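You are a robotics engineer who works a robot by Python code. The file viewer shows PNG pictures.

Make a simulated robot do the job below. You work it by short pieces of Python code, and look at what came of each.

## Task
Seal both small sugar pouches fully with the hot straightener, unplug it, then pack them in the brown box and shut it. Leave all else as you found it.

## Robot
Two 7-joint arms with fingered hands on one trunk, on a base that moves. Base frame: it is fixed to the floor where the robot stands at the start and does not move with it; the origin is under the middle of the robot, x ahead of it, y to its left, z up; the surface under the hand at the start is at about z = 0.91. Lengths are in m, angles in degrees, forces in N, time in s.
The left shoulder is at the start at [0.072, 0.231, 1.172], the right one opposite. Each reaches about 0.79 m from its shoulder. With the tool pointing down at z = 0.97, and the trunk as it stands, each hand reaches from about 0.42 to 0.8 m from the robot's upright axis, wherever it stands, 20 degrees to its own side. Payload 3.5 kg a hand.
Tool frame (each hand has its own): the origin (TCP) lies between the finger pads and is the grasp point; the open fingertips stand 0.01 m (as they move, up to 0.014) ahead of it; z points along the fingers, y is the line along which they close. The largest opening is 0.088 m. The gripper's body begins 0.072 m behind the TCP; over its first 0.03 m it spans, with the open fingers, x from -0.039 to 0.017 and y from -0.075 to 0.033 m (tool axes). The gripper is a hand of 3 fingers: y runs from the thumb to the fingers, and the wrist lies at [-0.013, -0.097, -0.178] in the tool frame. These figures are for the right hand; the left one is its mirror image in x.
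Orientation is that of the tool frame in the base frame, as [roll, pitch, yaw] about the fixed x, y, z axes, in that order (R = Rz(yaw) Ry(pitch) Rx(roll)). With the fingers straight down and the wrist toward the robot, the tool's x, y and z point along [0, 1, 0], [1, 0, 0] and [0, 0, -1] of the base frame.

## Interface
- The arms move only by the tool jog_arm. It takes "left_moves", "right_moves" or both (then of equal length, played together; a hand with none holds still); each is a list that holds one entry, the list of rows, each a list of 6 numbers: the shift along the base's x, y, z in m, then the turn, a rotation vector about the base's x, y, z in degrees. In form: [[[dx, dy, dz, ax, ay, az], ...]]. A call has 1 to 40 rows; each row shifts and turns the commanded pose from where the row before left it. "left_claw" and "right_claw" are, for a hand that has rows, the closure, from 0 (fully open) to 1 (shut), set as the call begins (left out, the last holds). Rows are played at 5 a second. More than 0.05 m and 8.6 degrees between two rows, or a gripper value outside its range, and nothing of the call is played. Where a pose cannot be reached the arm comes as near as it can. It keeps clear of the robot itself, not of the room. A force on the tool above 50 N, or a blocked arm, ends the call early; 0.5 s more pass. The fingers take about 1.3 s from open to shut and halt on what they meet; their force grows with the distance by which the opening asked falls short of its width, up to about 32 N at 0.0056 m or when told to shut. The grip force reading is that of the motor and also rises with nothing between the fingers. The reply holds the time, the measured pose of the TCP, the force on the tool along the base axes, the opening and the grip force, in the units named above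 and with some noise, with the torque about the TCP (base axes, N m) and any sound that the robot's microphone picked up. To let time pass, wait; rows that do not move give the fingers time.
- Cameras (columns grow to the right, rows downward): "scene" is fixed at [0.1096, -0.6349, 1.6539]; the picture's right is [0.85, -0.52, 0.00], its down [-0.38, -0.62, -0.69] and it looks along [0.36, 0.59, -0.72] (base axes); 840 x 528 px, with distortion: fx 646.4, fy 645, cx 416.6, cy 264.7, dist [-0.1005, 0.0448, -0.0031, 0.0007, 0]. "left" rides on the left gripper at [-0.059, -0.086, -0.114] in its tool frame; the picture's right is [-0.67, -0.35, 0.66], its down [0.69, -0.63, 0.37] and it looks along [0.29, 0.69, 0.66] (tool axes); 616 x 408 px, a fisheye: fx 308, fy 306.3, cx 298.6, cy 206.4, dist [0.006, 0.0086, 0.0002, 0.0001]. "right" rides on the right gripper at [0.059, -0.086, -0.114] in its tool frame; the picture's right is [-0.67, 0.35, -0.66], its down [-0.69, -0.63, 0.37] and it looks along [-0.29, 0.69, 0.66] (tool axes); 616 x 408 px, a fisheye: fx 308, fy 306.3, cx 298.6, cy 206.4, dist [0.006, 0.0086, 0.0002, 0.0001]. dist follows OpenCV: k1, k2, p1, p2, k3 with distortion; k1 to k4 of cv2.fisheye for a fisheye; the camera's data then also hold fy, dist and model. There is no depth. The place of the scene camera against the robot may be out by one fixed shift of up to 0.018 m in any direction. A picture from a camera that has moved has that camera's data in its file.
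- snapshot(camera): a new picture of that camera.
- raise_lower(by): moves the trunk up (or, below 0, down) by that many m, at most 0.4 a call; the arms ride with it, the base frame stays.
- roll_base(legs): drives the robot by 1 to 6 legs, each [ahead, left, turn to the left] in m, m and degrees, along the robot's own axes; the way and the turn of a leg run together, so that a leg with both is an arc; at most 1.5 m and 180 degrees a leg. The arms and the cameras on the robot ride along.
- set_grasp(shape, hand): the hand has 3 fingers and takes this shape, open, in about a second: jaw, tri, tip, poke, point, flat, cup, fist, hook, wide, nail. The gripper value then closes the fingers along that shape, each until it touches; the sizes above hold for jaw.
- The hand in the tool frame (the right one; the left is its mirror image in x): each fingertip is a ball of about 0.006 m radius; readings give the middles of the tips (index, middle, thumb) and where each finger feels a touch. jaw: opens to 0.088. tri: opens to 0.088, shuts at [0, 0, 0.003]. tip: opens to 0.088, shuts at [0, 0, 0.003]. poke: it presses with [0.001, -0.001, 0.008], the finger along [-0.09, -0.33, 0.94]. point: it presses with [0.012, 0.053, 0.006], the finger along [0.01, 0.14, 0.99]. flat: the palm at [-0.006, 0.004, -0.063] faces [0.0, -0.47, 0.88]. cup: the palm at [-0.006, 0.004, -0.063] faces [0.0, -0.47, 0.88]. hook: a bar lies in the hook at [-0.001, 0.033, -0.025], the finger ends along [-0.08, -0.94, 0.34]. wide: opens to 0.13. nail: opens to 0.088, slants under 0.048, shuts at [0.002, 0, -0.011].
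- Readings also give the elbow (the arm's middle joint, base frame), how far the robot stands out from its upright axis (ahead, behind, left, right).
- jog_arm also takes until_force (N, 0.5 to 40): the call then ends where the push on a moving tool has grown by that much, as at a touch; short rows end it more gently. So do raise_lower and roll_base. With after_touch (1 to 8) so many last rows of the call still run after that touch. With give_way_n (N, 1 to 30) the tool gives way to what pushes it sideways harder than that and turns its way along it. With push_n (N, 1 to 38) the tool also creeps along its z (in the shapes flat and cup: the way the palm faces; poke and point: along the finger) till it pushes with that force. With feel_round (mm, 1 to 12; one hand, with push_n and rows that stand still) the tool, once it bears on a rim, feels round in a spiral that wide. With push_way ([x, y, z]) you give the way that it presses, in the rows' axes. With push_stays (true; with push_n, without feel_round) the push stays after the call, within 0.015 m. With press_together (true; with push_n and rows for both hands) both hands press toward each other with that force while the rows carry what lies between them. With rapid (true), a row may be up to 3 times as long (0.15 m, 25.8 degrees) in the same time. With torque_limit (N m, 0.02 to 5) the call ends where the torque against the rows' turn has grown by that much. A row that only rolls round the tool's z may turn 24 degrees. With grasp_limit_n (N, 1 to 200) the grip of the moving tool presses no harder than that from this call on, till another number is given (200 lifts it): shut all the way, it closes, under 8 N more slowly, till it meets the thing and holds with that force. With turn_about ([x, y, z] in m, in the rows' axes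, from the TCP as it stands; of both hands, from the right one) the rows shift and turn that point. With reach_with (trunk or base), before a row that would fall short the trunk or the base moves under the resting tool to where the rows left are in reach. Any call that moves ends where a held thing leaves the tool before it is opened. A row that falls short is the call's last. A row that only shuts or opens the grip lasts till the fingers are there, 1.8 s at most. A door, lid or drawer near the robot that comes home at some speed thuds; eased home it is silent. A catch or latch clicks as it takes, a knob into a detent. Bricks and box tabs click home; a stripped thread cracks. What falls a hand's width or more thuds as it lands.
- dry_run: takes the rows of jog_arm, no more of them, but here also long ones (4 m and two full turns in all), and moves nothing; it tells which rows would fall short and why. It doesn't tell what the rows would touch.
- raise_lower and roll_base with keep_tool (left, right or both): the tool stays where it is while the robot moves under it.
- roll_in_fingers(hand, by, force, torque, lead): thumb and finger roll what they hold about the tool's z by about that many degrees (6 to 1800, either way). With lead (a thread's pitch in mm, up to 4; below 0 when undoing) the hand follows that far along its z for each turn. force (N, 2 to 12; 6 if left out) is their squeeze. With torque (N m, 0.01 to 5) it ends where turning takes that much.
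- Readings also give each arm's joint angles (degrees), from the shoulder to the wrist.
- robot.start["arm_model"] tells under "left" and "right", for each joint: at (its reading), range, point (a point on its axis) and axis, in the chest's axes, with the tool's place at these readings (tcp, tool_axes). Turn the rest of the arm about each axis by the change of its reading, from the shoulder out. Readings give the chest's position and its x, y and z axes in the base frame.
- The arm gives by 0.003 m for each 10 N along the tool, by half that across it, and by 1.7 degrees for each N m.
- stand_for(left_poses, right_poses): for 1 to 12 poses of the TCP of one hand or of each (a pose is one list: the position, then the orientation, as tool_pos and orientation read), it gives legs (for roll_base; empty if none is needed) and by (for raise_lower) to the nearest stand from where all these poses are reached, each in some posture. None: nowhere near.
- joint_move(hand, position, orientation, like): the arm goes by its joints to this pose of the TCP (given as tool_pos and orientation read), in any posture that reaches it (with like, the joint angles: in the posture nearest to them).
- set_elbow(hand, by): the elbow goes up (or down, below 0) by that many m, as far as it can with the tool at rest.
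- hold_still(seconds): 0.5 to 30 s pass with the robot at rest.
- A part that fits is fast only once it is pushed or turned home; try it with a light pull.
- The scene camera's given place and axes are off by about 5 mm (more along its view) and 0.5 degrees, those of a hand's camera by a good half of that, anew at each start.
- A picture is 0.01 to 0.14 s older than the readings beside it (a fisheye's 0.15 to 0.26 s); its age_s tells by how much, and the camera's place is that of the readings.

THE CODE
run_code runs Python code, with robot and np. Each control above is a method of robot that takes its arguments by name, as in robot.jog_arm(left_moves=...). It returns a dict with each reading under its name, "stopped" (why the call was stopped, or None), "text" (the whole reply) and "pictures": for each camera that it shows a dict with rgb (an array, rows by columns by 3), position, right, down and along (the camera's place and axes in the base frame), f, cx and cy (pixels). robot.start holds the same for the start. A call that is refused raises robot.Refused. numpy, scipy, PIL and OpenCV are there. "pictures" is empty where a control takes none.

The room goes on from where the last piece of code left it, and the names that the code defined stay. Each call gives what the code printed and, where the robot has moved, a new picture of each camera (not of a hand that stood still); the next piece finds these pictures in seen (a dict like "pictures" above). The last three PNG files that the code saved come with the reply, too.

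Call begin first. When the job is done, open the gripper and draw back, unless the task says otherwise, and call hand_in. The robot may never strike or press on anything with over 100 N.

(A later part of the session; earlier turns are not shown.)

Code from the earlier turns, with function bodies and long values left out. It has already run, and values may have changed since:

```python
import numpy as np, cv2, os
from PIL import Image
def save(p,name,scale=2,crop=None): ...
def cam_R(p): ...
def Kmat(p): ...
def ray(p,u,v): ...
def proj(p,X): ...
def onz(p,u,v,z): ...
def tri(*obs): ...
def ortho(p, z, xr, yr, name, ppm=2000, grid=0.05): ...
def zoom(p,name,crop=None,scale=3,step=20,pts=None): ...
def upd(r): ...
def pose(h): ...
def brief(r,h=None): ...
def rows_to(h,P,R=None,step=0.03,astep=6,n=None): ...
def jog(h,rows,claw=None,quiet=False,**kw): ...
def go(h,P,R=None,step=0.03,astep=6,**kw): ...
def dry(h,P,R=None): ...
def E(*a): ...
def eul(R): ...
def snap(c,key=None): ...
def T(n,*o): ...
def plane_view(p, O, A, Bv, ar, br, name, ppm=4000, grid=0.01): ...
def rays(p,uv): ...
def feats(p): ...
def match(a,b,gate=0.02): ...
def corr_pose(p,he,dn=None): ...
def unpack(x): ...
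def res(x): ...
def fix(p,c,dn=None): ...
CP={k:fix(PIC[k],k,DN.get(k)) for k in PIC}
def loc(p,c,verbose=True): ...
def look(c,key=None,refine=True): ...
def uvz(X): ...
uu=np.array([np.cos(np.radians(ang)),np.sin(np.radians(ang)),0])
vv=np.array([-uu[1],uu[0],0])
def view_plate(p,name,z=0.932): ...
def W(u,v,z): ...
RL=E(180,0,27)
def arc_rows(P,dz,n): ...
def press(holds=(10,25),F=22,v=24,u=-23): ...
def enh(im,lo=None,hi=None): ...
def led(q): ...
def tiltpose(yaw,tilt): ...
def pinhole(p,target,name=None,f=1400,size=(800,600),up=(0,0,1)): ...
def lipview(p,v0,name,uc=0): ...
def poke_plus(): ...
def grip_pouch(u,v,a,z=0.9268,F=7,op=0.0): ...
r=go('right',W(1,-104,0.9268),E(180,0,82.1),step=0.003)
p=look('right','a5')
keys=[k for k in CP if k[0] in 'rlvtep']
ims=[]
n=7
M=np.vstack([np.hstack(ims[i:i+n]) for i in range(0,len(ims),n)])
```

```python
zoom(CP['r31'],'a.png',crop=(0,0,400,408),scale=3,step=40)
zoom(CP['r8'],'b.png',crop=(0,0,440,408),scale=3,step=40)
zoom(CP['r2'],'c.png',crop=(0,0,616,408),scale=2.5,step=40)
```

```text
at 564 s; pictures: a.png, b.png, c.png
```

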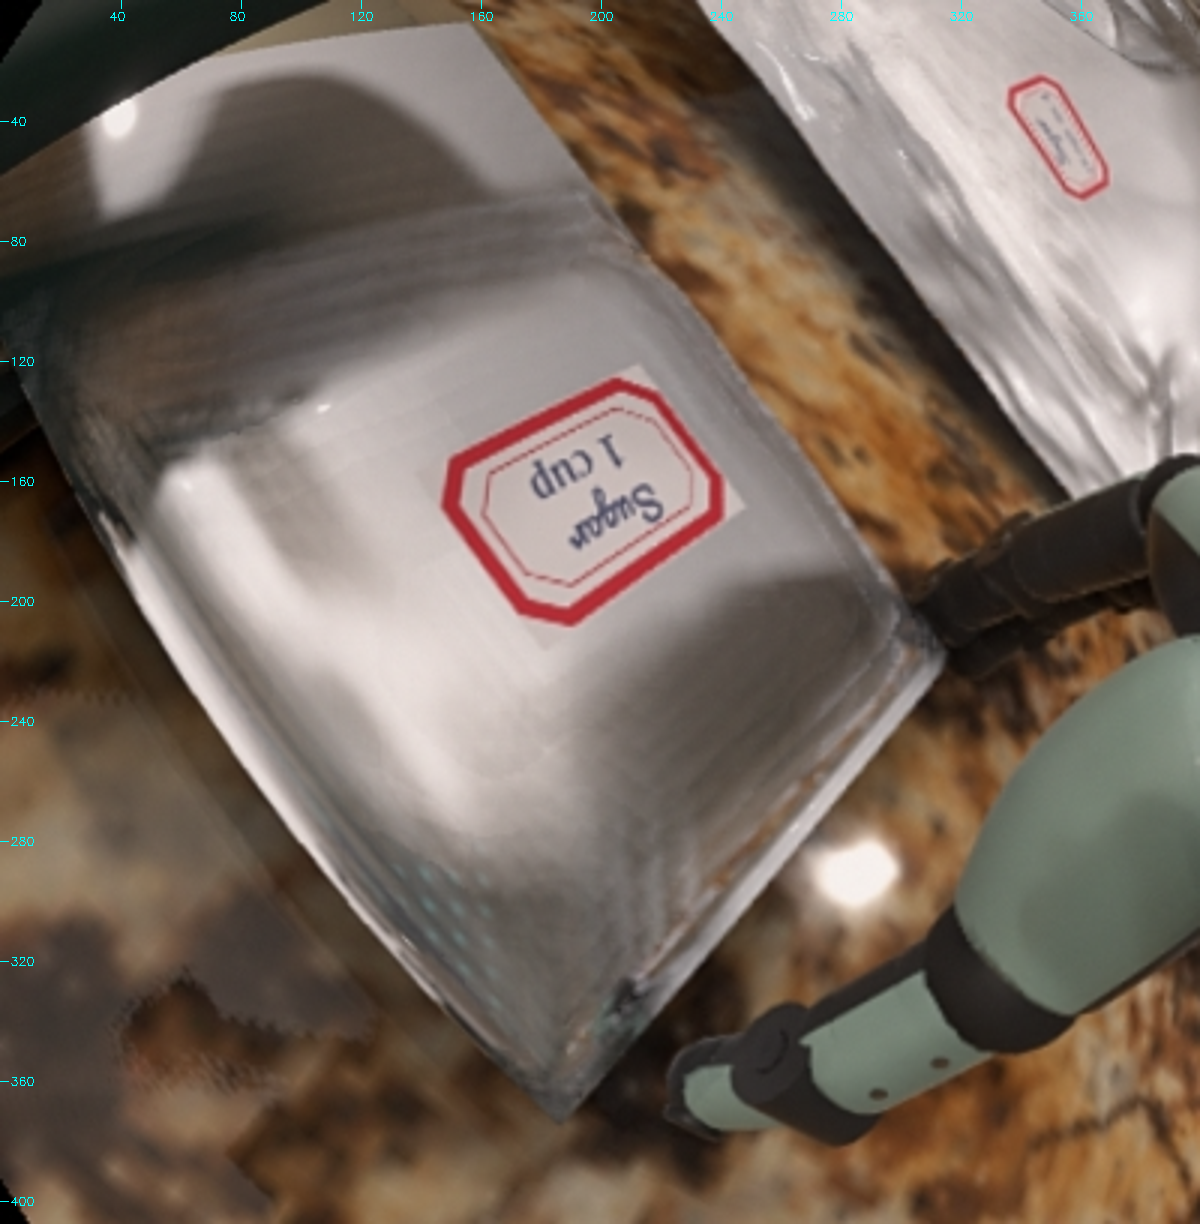

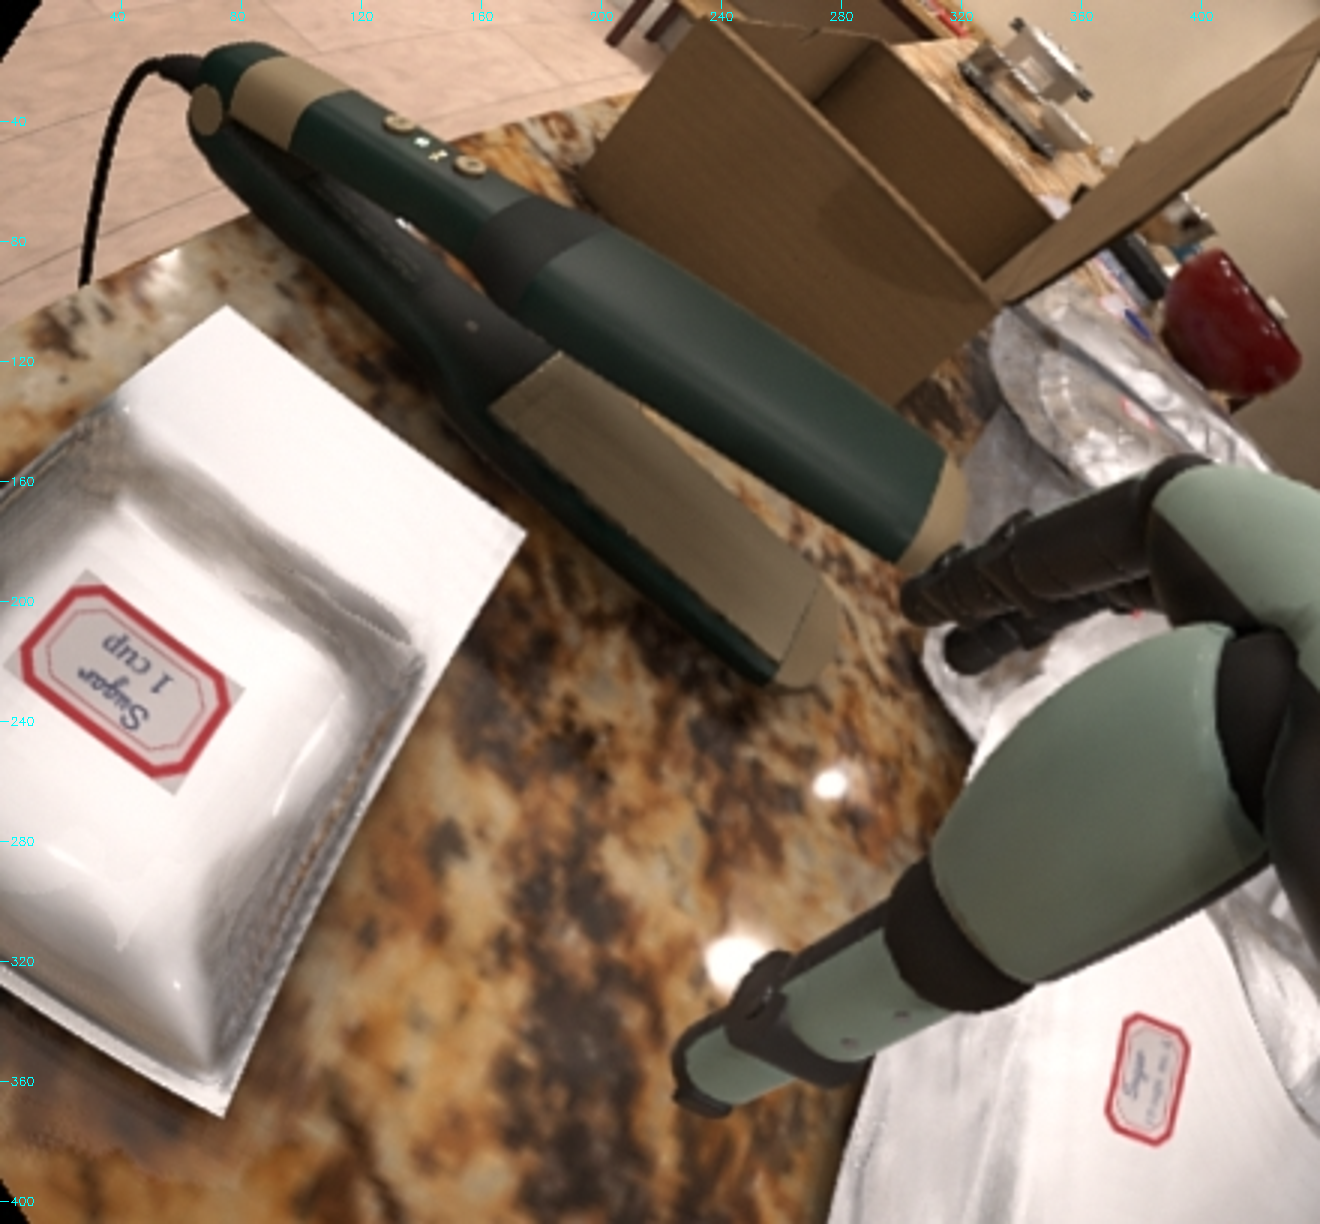

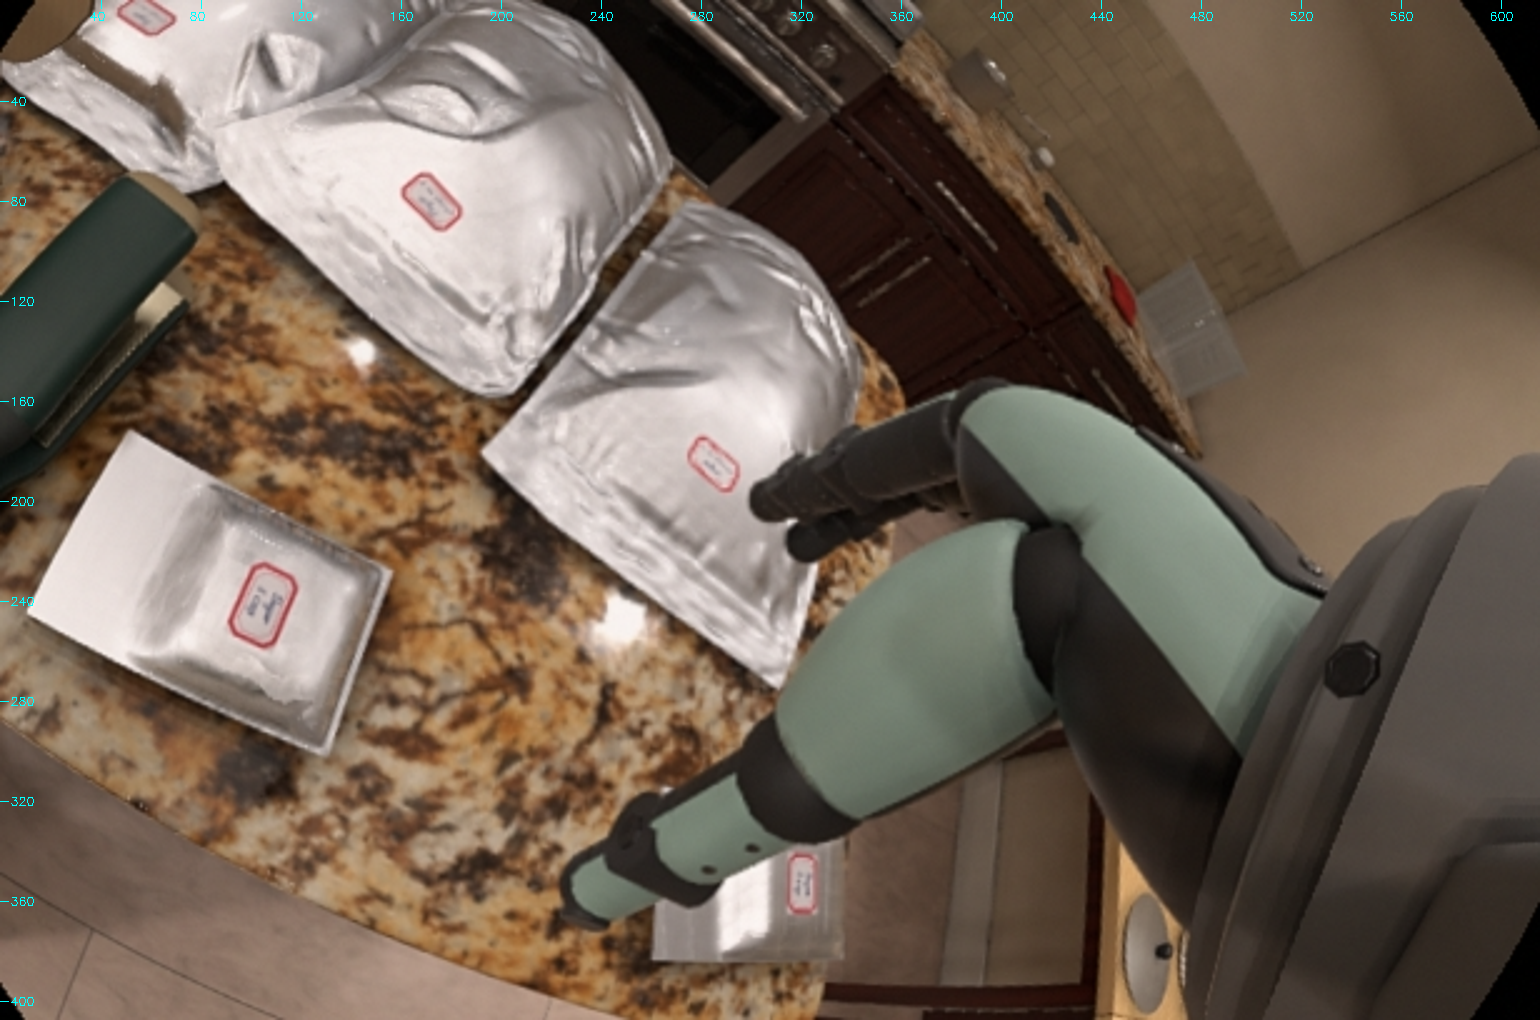

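```python
r=go('right',W(1,-73,0.9268),E(180,0,82.1),step=0.003,until_force=6,quiet=True);print(r['stopped'])
r=go('left',W(8,27,1.01),RL,step=0.01,quiet=True)
out=press(holds=(27,),F=36,v=27,u=8)
r=go('right',W(1,-104,0.9268),E(180,0,82.1),step=0.003)
robot.hold_still(seconds=0.5)
p=look('right','a6');lipview(p,-0.003,'c.png');print(uvz(pose('right')[0]))
zoom(out[0],'a.png',scale=2,step=40)
```

```text
None
['heard: click']
t 572.2 stopped: stopped in row 10 (left hand): the force on the tool changed by as much as was asked; the commanded pose now lies on the row's line, as far along as the tool got
  left [0.4103, -0.4858, 0.9546] [-179.7, -0.2, 26.6] F [-0.6, -0.7, 2.7] T [0.0, 0.02, 0.05] gap 0.0001 grip 32.2 q [77.2, 40.1, -53.0, 71.2, 103.1, -73.0, 6.3] elb [0.175, -0.1914, 1.1024]
   | right_touch: [[0.0046, 0.051, -0.0051], [-0.0095, 0.0505, -0.004], [0.0002, -0.0539, -0.0056]]
   | left joints allow a turn about the tool's z of: [40.0, -50.0]
   | stopped in row 10 (left hand): the force on the tool changed by as much as was asked; the commanded pose now lies on the row's line, as far along as the tool got
touch [ 15.4  28.2 954.6]
t 577.8 stopped: None
  left [0.4119, -0.489, 0.9511] [-180.0, -0.4, 26.8] F [7.6, -3.3, 36.6] T [0.2, 0.2, -0.01] gap 0.0001 grip 31.9 q [76.9, 39.3, -52.8, 70.0, 102.5, -72.3, 5.4] elb [0.173, -0.195, 1.1013]
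   | left_mean force: [6.44, -2.38, 33.42]
   | left_touch: [[-0.0062, -0.0097, -0.0012], [0.0056, -0.0107, 0.0017], -]
   | right_mean force: [1.84, -0.39, 2.15]
   | right_touch: [[0.0058, 0.0515, -0.0041], [-0.0086, 0.051, -0.0033], [-0.0002, -0.0536, -0.0045]]
   | left joints allow a turn about the tool's z of: [40.0, -50.0]
pressed [ 17.4  25.2 951.1]
t 580.4 stopped: None
  left [0.403, -0.4841, 0.9992] [-179.7, -0.3, 26.6] F [0.4, -0.3, 0.2] T [0.02, 0.0, 0.0] gap 0.0001 grip 31.9 q [80.8, 42.6, -52.1, 74.3, 106.5, -77.7, 10.9] elb [0.1731, -0.1861, 1.1257]
   | right_touch: [[0.0043, 0.0505, -0.0053], [-0.0096, 0.0508, -0.004], [-0.0006, -0.0542, -0.0059]]
   | left joints allow a turn about the tool's z of: [50.0, -50.0]
t 583.0 stopped: None
  right [0.3797, -0.6129, 0.9267] [180.0, 0.2, 82.0] F [1.3, 1.3, 3.8] T [0.01, -0.02, -0.02] gap 0.0978 grip 7.1 q [62.6, 15.9, -30.5, 82.1, 53.2, -110.2, 78.7] elb [0.0641, -0.7735, 0.9997]
   | right_touch: [[0.0061, 0.051, -0.0049], [-0.0089, 0.051, -0.0045], [0.0, -0.0537, -0.0054]]
   | right joints allow a turn about the tool's z of: [70.0, -100.0]
loc 697 [ 0.5  0.3 -1. ] [-0.06  0.02  0.02]
[   2.5 -101.9  926.7]
at 583 s; pictures: scene, left, c.png, a.png
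```

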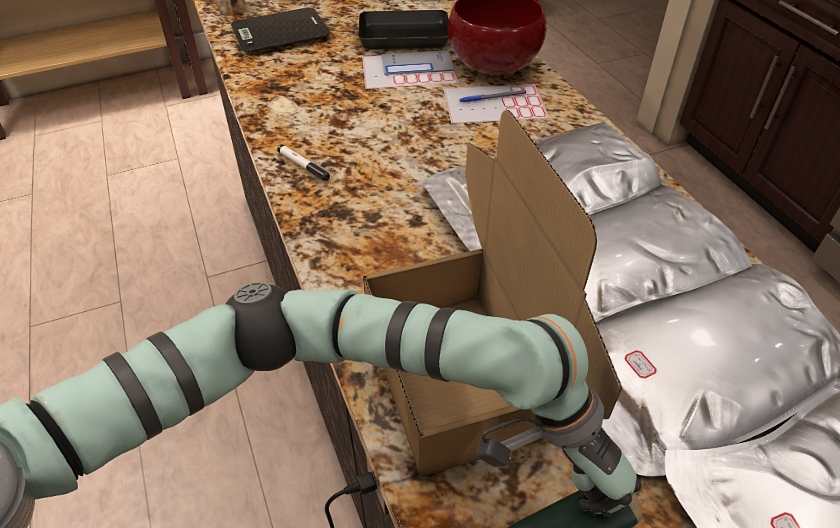

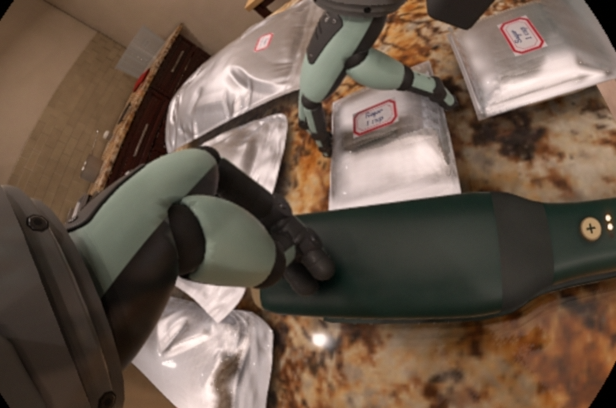

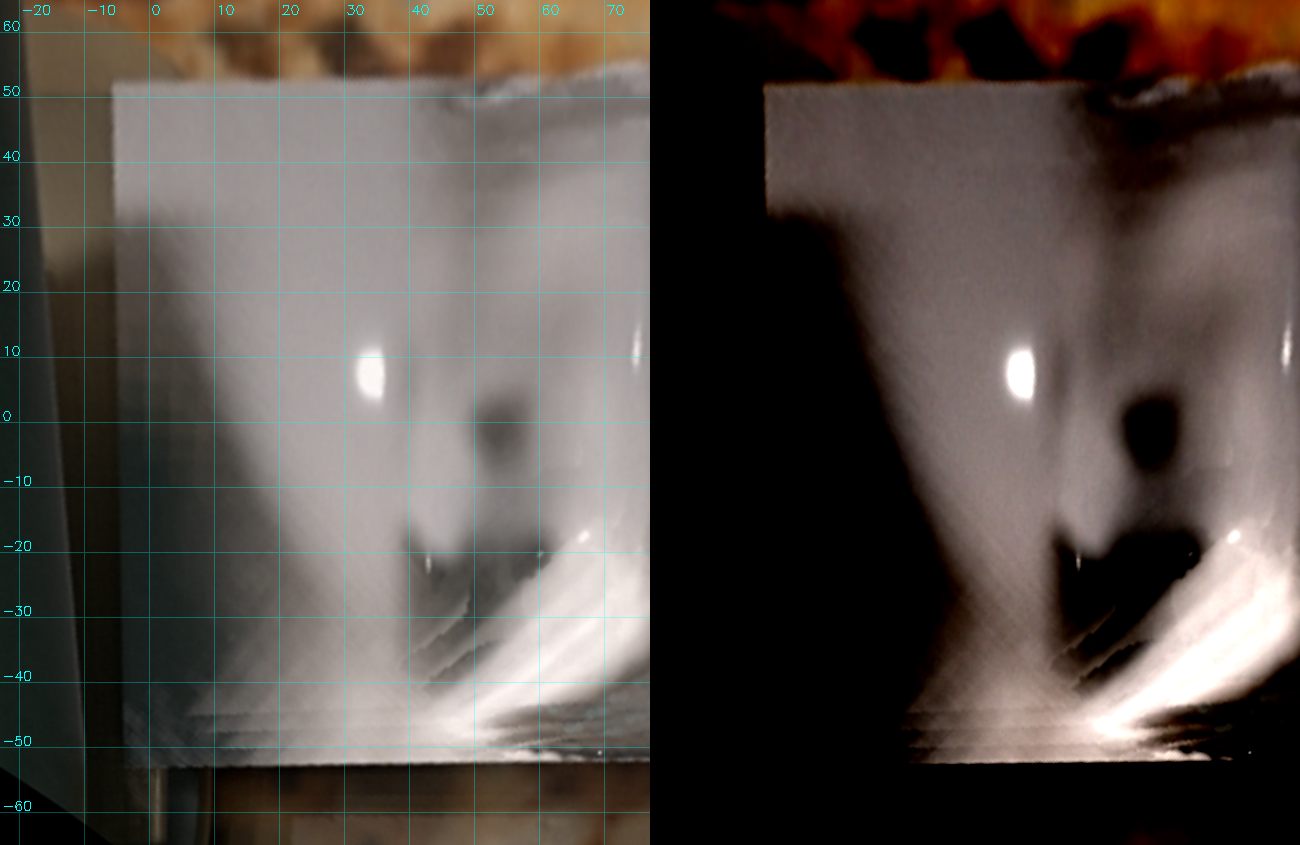

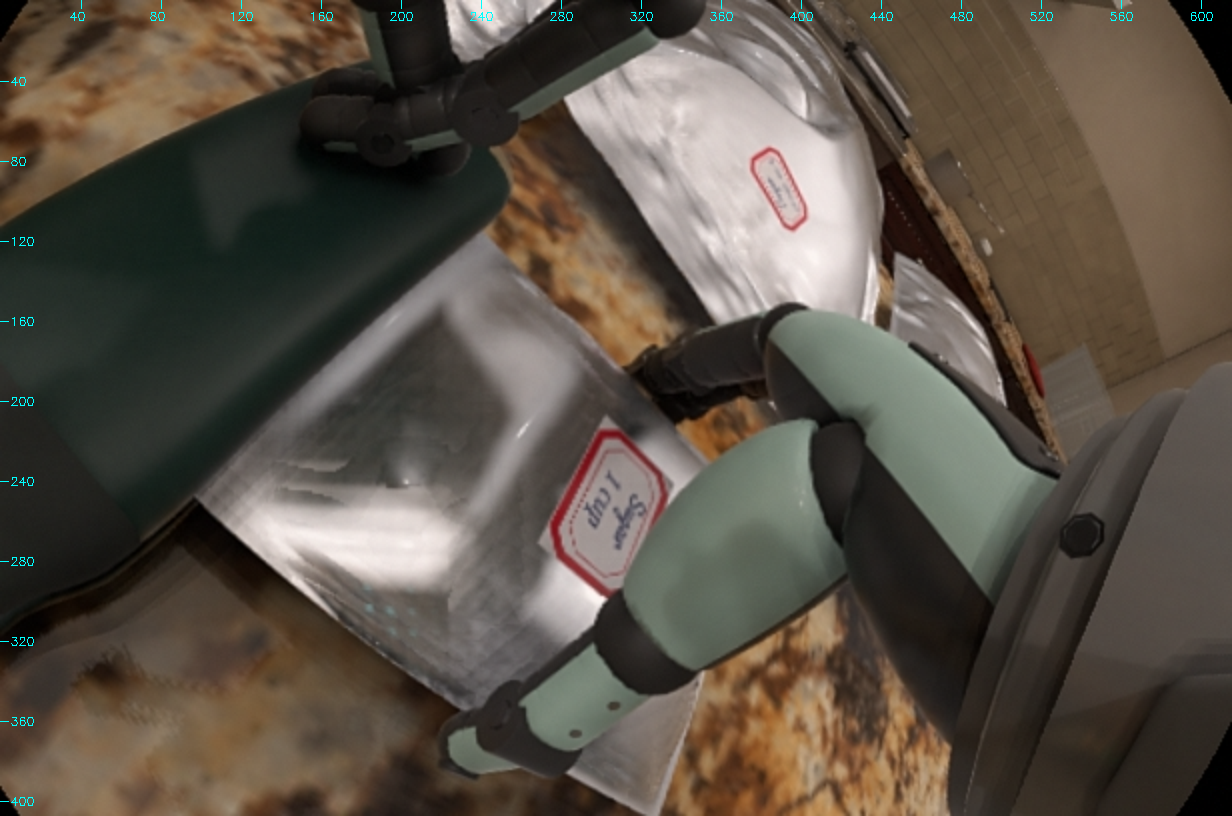

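```python
r=go('left',W(-20,60,1.10),RL,step=0.02,quiet=True)
r=go('right',W(1,-122,0.9268),E(180,0,82.1),step=0.003,quiet=True)
r=jog('right',[[0]*6]*4,claw=0.06,quiet=True)
print(r['right_fingertips'])
r=go('right',W(1,-122,0.975),E(180,0,82.1),step=0.01,quiet=True)
r=go('right',W(-60,-125,1.03),E(180,0,125),step=0.02,quiet=True)
r=go('right',W(-131,-130,1.0),E(180,0,172.1),step=0.02)
robot.hold_still(seconds=0.5)
p=look('right','a7');plane_view(p,W(0,0,0.932),-vv,uu,(-0.02,0.26),(-0.26,0.07),'c.png',ppm=3000)
```

```text
[[0.0049, 0.0658, -0.0097], [-0.0085, 0.0666, -0.0081], [-0.0002, -0.0683, -0.0088]]
t 593.7 stopped: None
  right [0.2443, -0.621, 1.001] [180.0, -0.1, 172.4] F [-0.7, 0.8, -0.7] T [0.01, -0.05, -0.01] gap 0.1225 grip 0.1 q [58.8, 27.6, -16.8, 98.0, 122.9, -127.2, 13.0] elb [0.0491, -0.839, 1.0073]
   | right joints allow a turn about the tool's z of: [180.0, -50.0]
loc 442 [ 0.1 -0.7 -1.1] [ 0.04 -0.19  0.05]
at 594 s; pictures: scene, right, left, c.png
```

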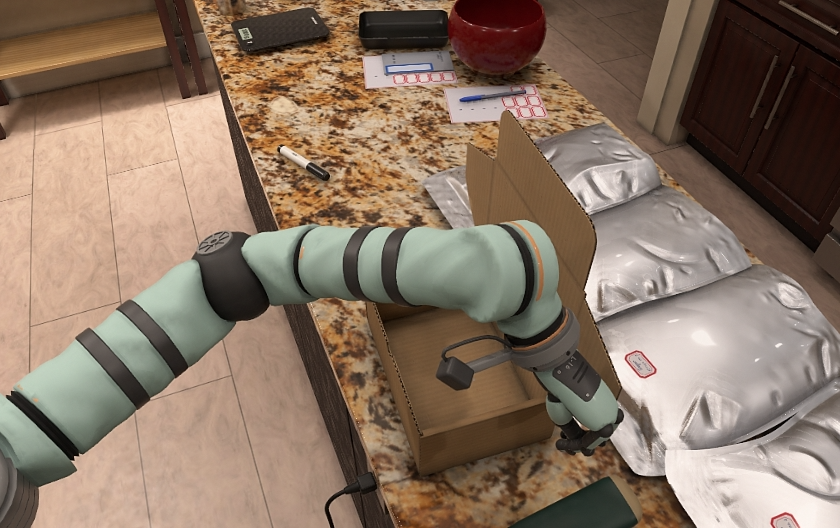

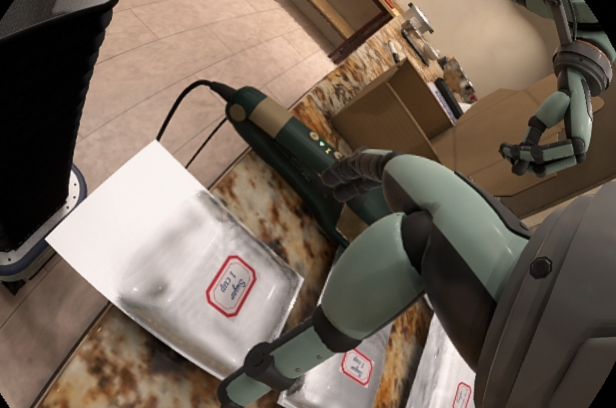

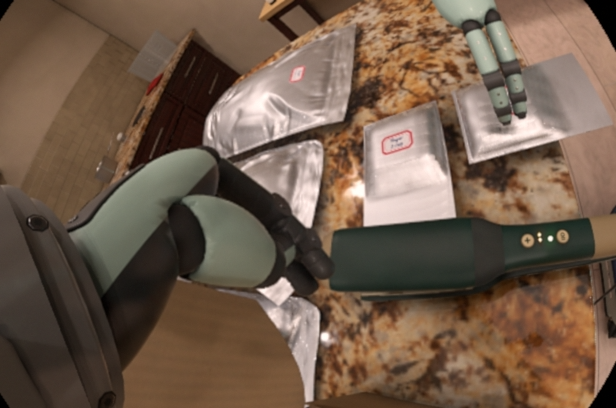

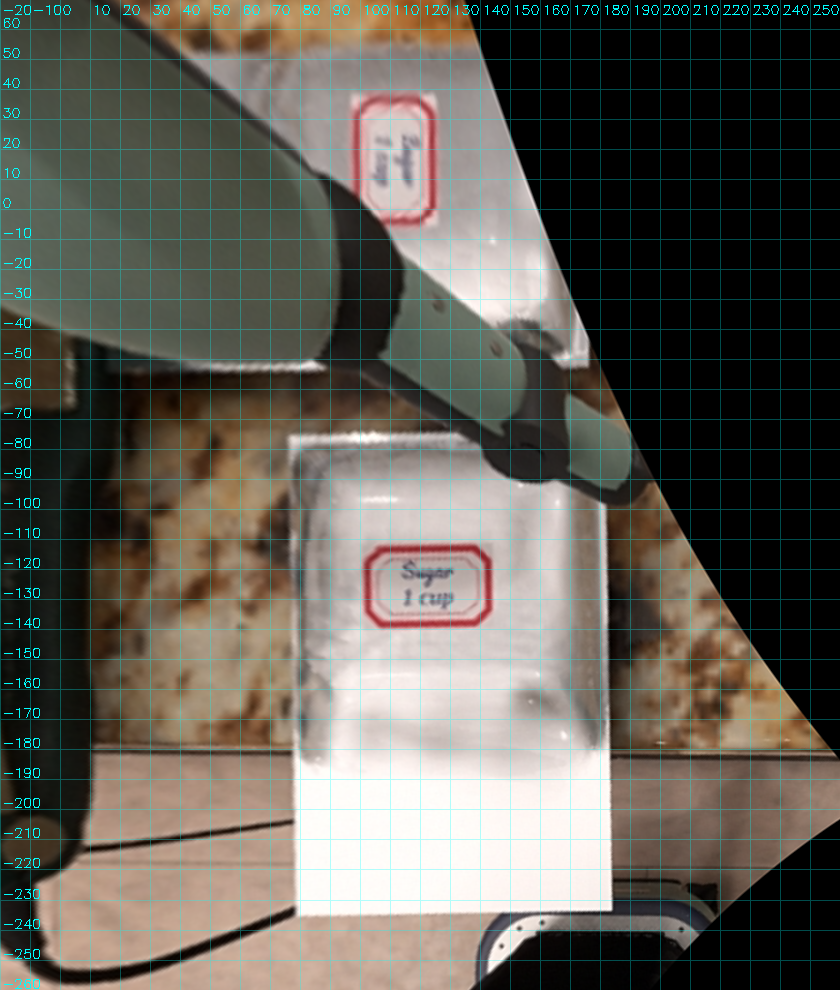

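```python
print(robot.start['arm_model']['right'])
R=E(180,0,172.1)
print(robot.dry_run(right_moves=[[list(map(float,x)) for x in [np.r_[W(-131,-130,0.9268)-pose('right')[0],0,0,0],np.r_[-vv*0.15,0,0,0]]]])['text'])
```

```text
{'at': [-57.39, 73.54, 66.35, 130.58, 103.96, -67.26, 33.66], 'range': [[-66.0, 170.0], [-23.0, 147.0], [-147.0, 147.0], [2.0, 144.0], [-164.0, 164.0], [-164.0, 164.0], [-172.0, 172.0]], 'point': [[0.0376, -0.1709, 0.0013], [0.0208, -0.2356, 0.0101], [-0.0214, -0.3154, 0.0067], [-0.095, -0.515, 0.0049], [-0.0017, -0.5227, 0.026], [0.184, -0.4793, 0.0637], [0.223, -0.4795, 0.0249]], 'axis': [[-0.0008, -0.9548, 0.2973], [-0.5404, 0.2505, 0.8033], [-0.4669, -0.8835, -0.0385], [-0.2142, 0.0707, 0.9742], [0.9554, 0.2229, 0.1939], [0.6936, -0.7203, -0.0096], [0.7089, -0.0024, -0.7053]], 'slides': [False, False, False, False, False, False, False], 'tcp': [0.3051, -0.4672, -0.0987], 'tool_axes': [[-0.0007, 1.0, -0.0041], [0.9899, 0.0012, 0.1417], [0.1417, -0.0039, -0.9899]]}
every row is in reach
right fingertips at the last pose, as now bent (base frame): [[0.227, -0.706, 0.936], [0.241, -0.707, 0.935], [0.214, -0.84, 0.936]]
at 594 s; pictures: scene
```

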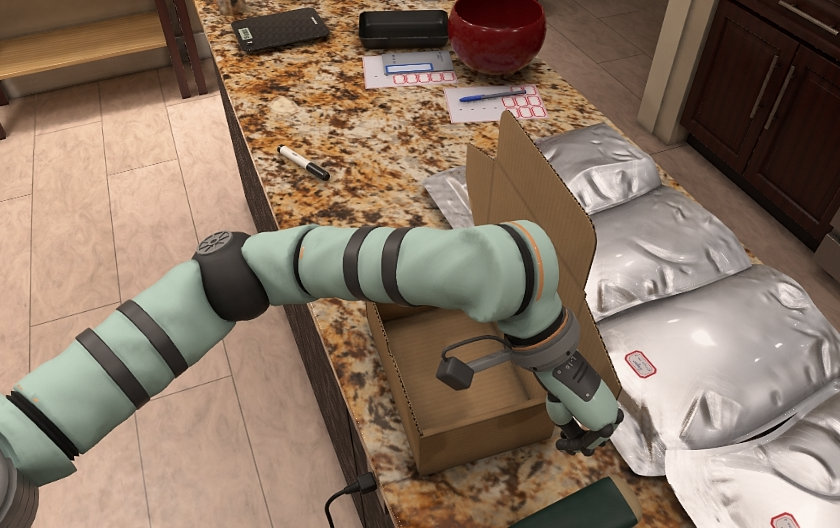

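```python
r=grip_pouch(-131,-129.5,90,op=0.06)
if 0.09<r['right_finger_gap']<0.106:
    P,R=pose('right')
    r=go('right',W(-131,-200,0.9268),E(180,0,172.1),step=0.004)
    r=go('right',W(-131,-280,0.9268),E(180,0,172.1),step=0.004)
robot.hold_still(seconds=0.5)
p=look('right','a8');plane_view(p,W(0,0,0.932),-vv,uu,(0.12,0.40),(-0.26,0.07),'c.png',ppm=3000)
```

```text
t 599.4 stopped: None
  right [0.2437, -0.6199, 0.9286] [179.8, 0.2, 172.3] F [-0.9, 0.4, 1.6] T [-0.01, 0.03, 0.02] gap 0.0999 grip 7.4 q [49.5, 21.9, -15.5, 97.1, 111.6, -124.7, 3.0] elb [0.0208, -0.8221, 0.9596]
   | left_mean force: [0.17, 0.03, 0.18]
   | right_mean force: [0.12, 0.15, 1.13]
   | right_touch: [[0.005, 0.0508, -0.0031], [-0.0089, 0.0504, -0.0021], [0.0007, -0.0538, -0.0038]]
   | right joints allow a turn about the tool's z of: [120.0, -70.0]
[[0.0045, 0.0556, -0.0008], [-0.0082, 0.0552, 0.0016], [-0.0002, -0.0575, -0.0031]]
t 603.5 stopped: None
  right [0.2359, -0.6905, 0.9273] [180.0, 0.1, 172.0] F [-0.4, 3.0, 3.7] T [0.0, -0.01, -0.02] gap 0.0986 grip 6.9 q [45.6, 30.0, -10.4, 98.0, 119.9, -127.8, -0.5] elb [-0.0068, -0.8677, 0.9619]
   | right_touch: [[0.0057, 0.0521, -0.0056], [-0.009, 0.0525, -0.0031], [-0.0005, -0.0526, -0.0048]]
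   | right joints allow a turn about the tool's z of: [130.0, -70.0]
t 608.0 stopped: None
  right [0.2227, -0.7716, 0.9276] [-179.9, 0.1, 172.0] F [1.0, 2.3, 3.2] T [-0.05, 0.01, 0.0] gap 0.1005 grip 7.0 q [41.7, 38.7, -5.1, 95.4, 128.3, -130.4, -6.8] elb [-0.034, -0.907, 0.9717]
   | right_touch: [[0.0044, 0.0516, -0.0052], [-0.0094, 0.0519, -0.0042], [0.0012, -0.0524, -0.0044]]
   | right joints allow a turn about the tool's z of: [120.0, -50.0]
loc 605 [ 0.7 -0.4 -1.3] [ 0.03 -0.12 -0.07]
at 609 s; pictures: scene, right, c.png
```

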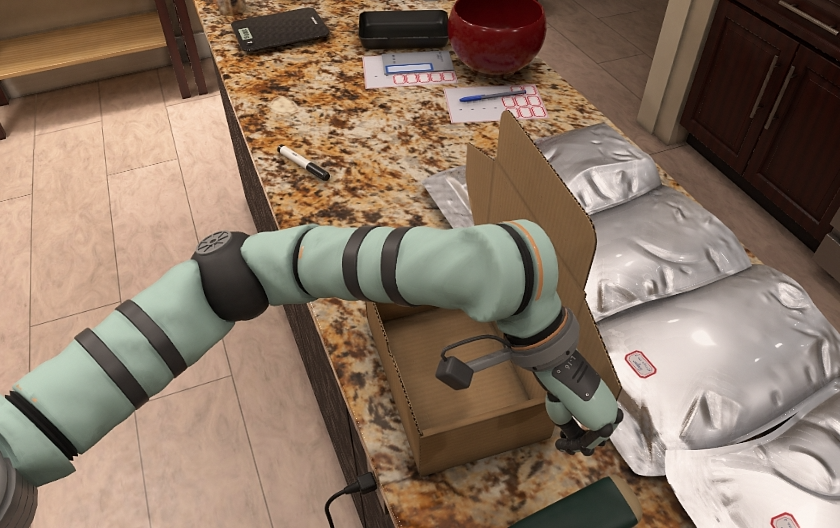

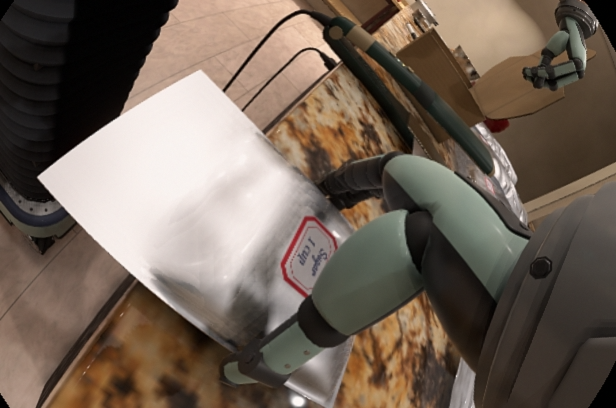

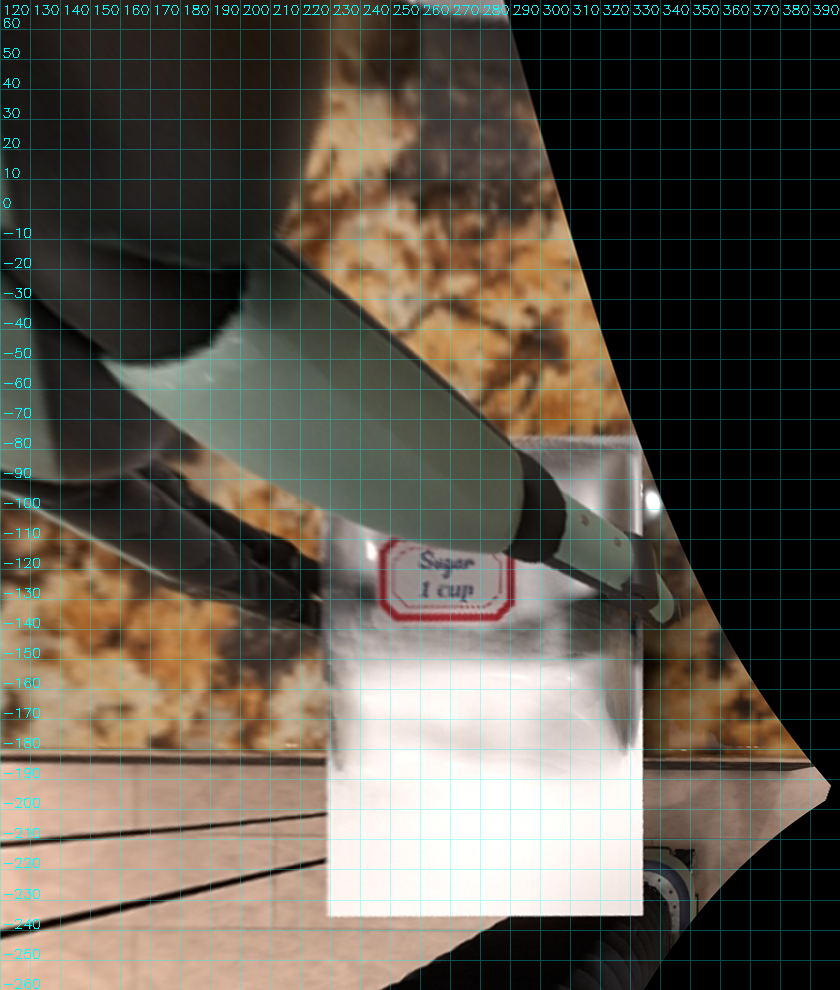

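```python
r=jog('right',[[0]*6]*4,claw=0.06,quiet=True)
r=go('right',W(-131,-280,0.985),E(180,0,172.1),step=0.01,quiet=True)
r=go('right',W(-60,-200,1.0),E(180,0,127),step=0.02,quiet=True)
r=go('right',W(0,-122,0.985),E(180,0,82.1),step=0.02,quiet=True)
r=grip_pouch(-1.0,-121,0,op=0.06)
if 0.09<r['right_finger_gap']<0.106:
    r=go('right',W(-45,-136,0.9268),E(180,0,82.1),step=0.004)
    r=go('right',W(-55,-136,0.9268),E(180,0,127.1),step=0.004,astep=2.5)
robot.hold_still(seconds=0.5)
p=look('right','a9')
```

```text
t 622.3 stopped: None
  right [0.3747, -0.6302, 0.9296] [179.8, 0.0, 82.3] F [-1.6, -0.1, 2.3] T [-0.01, 0.0, -0.01] gap 0.1013 grip 7.1 q [60.8, 18.3, -29.5, 85.2, 54.3, -110.3, 77.8] elb [0.0608, -0.785, 0.9943]
   | left_mean force: [0.02, 0.31, -0.1]
   | right_mean force: [0.14, -0.07, 1.01]
   | right_touch: [[0.0049, 0.0509, -0.0028], [-0.0097, 0.051, -0.0024], [0.0001, -0.0537, -0.0046]]
   | right joints allow a turn about the tool's z of: [80.0, -100.0]
[[0.0049, 0.056, -0.0014], [-0.0089, 0.0545, 0.0009], [-0.0005, -0.0575, -0.0028]]
t 625.2 stopped: None
  right [0.327, -0.6411, 0.9266] [179.8, 0.4, 82.3] F [2.5, 0.7, 5.2] T [0.02, -0.03, -0.02] gap 0.1007 grip 6.7 q [53.8, 19.7, -27.8, 98.7, 57.9, -121.0, 83.9] elb [0.0359, -0.8043, 0.9678]
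   | right_touch: [[0.0053, 0.0517, -0.0057], [-0.0087, 0.0518, -0.0039], [-0.0007, -0.0531, -0.005]]
   | right joints allow a turn about the tool's z of: [70.0, -140.0]
t 629.2 stopped: None
  right [0.3186, -0.6394, 0.9278] [-179.9, -0.2, 126.8] F [1.4, 0.6, 4.6] T [0.02, 0.01, -0.04] gap 0.1008 grip 6.5 q [53.3, 28.0, -24.4, 95.4, 79.8, -99.8, 31.2] elb [0.0281, -0.8449, 0.9813]
   | right_touch: [[0.006, 0.0525, -0.0048], [-0.0092, 0.0516, -0.0036], [0.0006, -0.0536, -0.0047]]
   | right joints allow a turn about the tool's z of: [110.0, -100.0]
loc 503 [ 1.2 -0.4 -0.6] [ 0.07 -0.03  0.03]
at 630 s; pictures: scene, right
```

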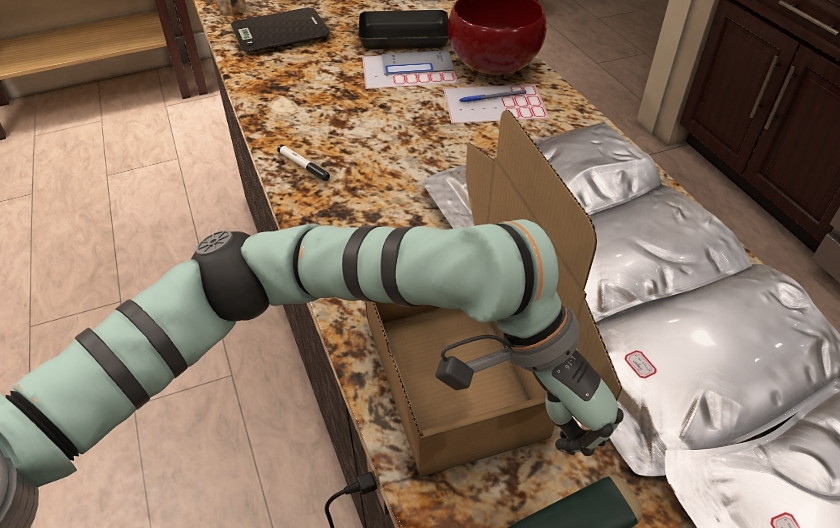

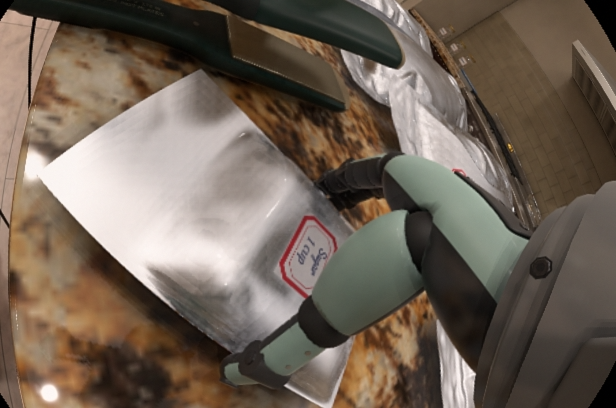

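```python
ims=[]
for k in ['a9','r8','r7','r9','r34','r35','a7']:
    try:
        a=plane_view(CP[k],W(0,0,0.923),uu,vv,(-0.2,-0.06),(0.0,0.055),None,ppm=7000,grid=0)
        a=enh(a,10,110);a=np.ascontiguousarray(a);cv2.putText(a,k,(5,20),0,0.7,(0,255,255),2);ims.append(a)
    except Exception as e: print(k,e)
Image.fromarray(np.vstack(ims[:4])).save('a.png');Image.fromarray(np.vstack(ims[4:])).save('b.png')
```

```text
at 630 s; pictures: a.png, b.png
```

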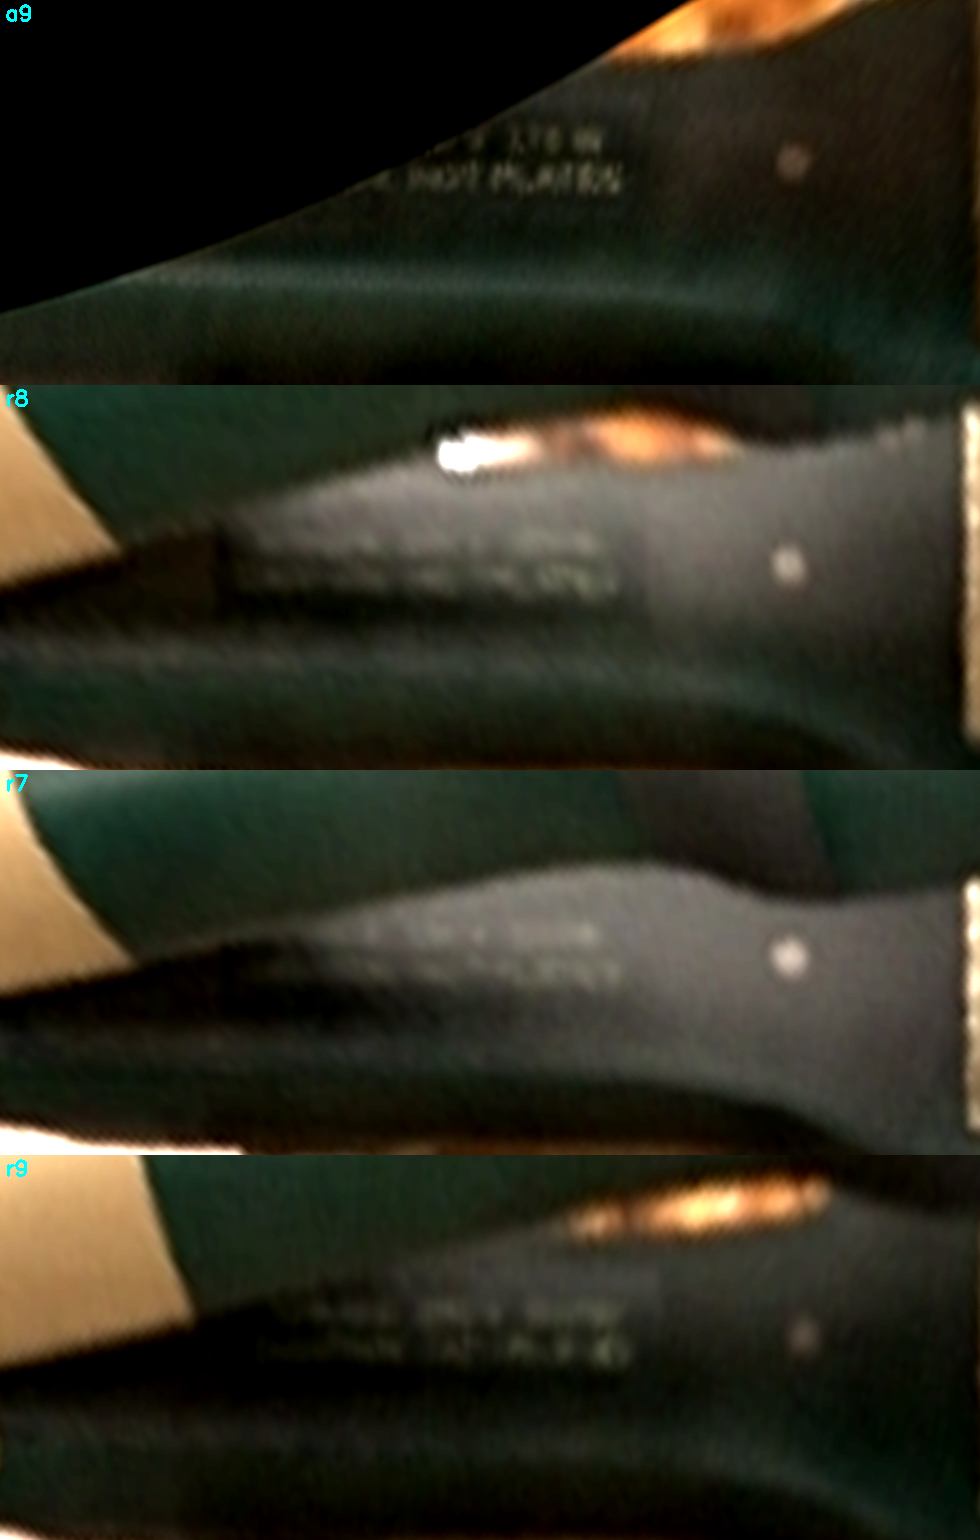

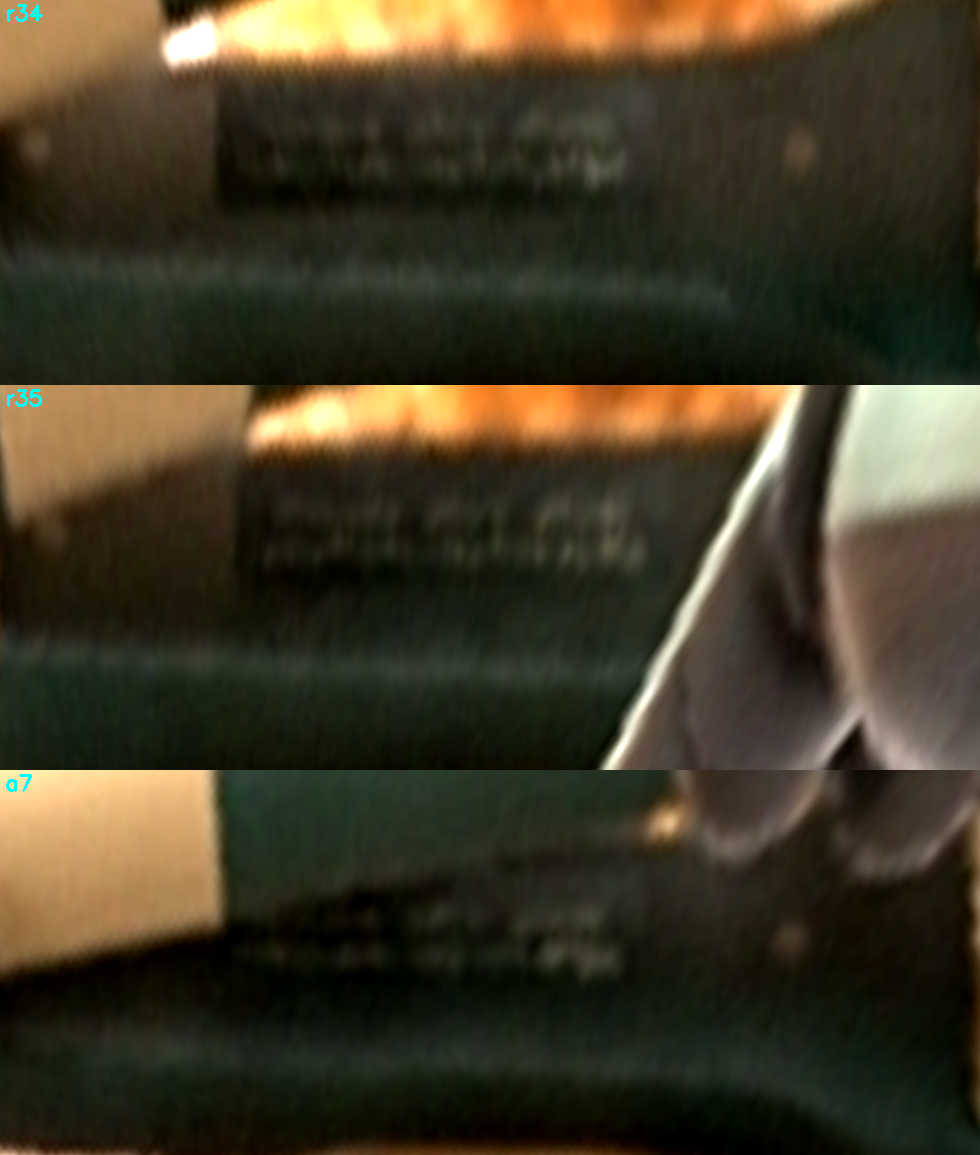

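```python
r=go('right',W(-65,-136,0.9268),E(180,0,172.1),step=0.004,astep=2.5)
r=go('right',W(-131,-136,0.9268),E(180,0,172.1),step=0.004)
robot.hold_still(seconds=0.5)
p=look('right','a10');plane_view(p,W(0,0,0.932),-vv,uu,(-0.02,0.26),(-0.26,0.0),'c.png',ppm=3500)
```

```text
t 633.7 stopped: None
  right [0.3067, -0.6368, 0.9255] [-179.9, -0.2, 171.9] F [0.5, 0.0, 6.4] T [0.07, 0.01, -0.12] gap 0.1008 grip 6.8 q [60.1, 27.4, -23.9, 77.8, 111.8, -110.2, -13.2] elb [0.0522, -0.839, 1.0088]
   | right_touch: [[0.0049, 0.0519, -0.0057], [-0.0085, 0.0524, -0.0053], [0.0008, -0.0527, -0.0066]]
   | right joints allow a turn about the tool's z of: [150.0, -70.0]
t 637.5 stopped: None
  right [0.2444, -0.6291, 0.9272] [-179.9, -0.1, 172.2] F [2.2, -0.1, 2.8] T [0.01, 0.0, -0.01] gap 0.1008 grip 6.6 q [52.1, 32.0, -24.9, 97.1, 112.9, -110.0, -2.8] elb [0.0177, -0.8651, 0.9837]
   | right_touch: [[0.0037, 0.0519, -0.0065], [-0.0094, 0.0522, -0.0053], [0.0, -0.0531, -0.0061]]
   | right joints allow a turn about the tool's z of: [100.0, -70.0]
loc 603 [ 0.5 -1.4 -0.5] [ 0.04 -0.08  0.  ]
at 638 s; pictures: scene, right, c.png
```

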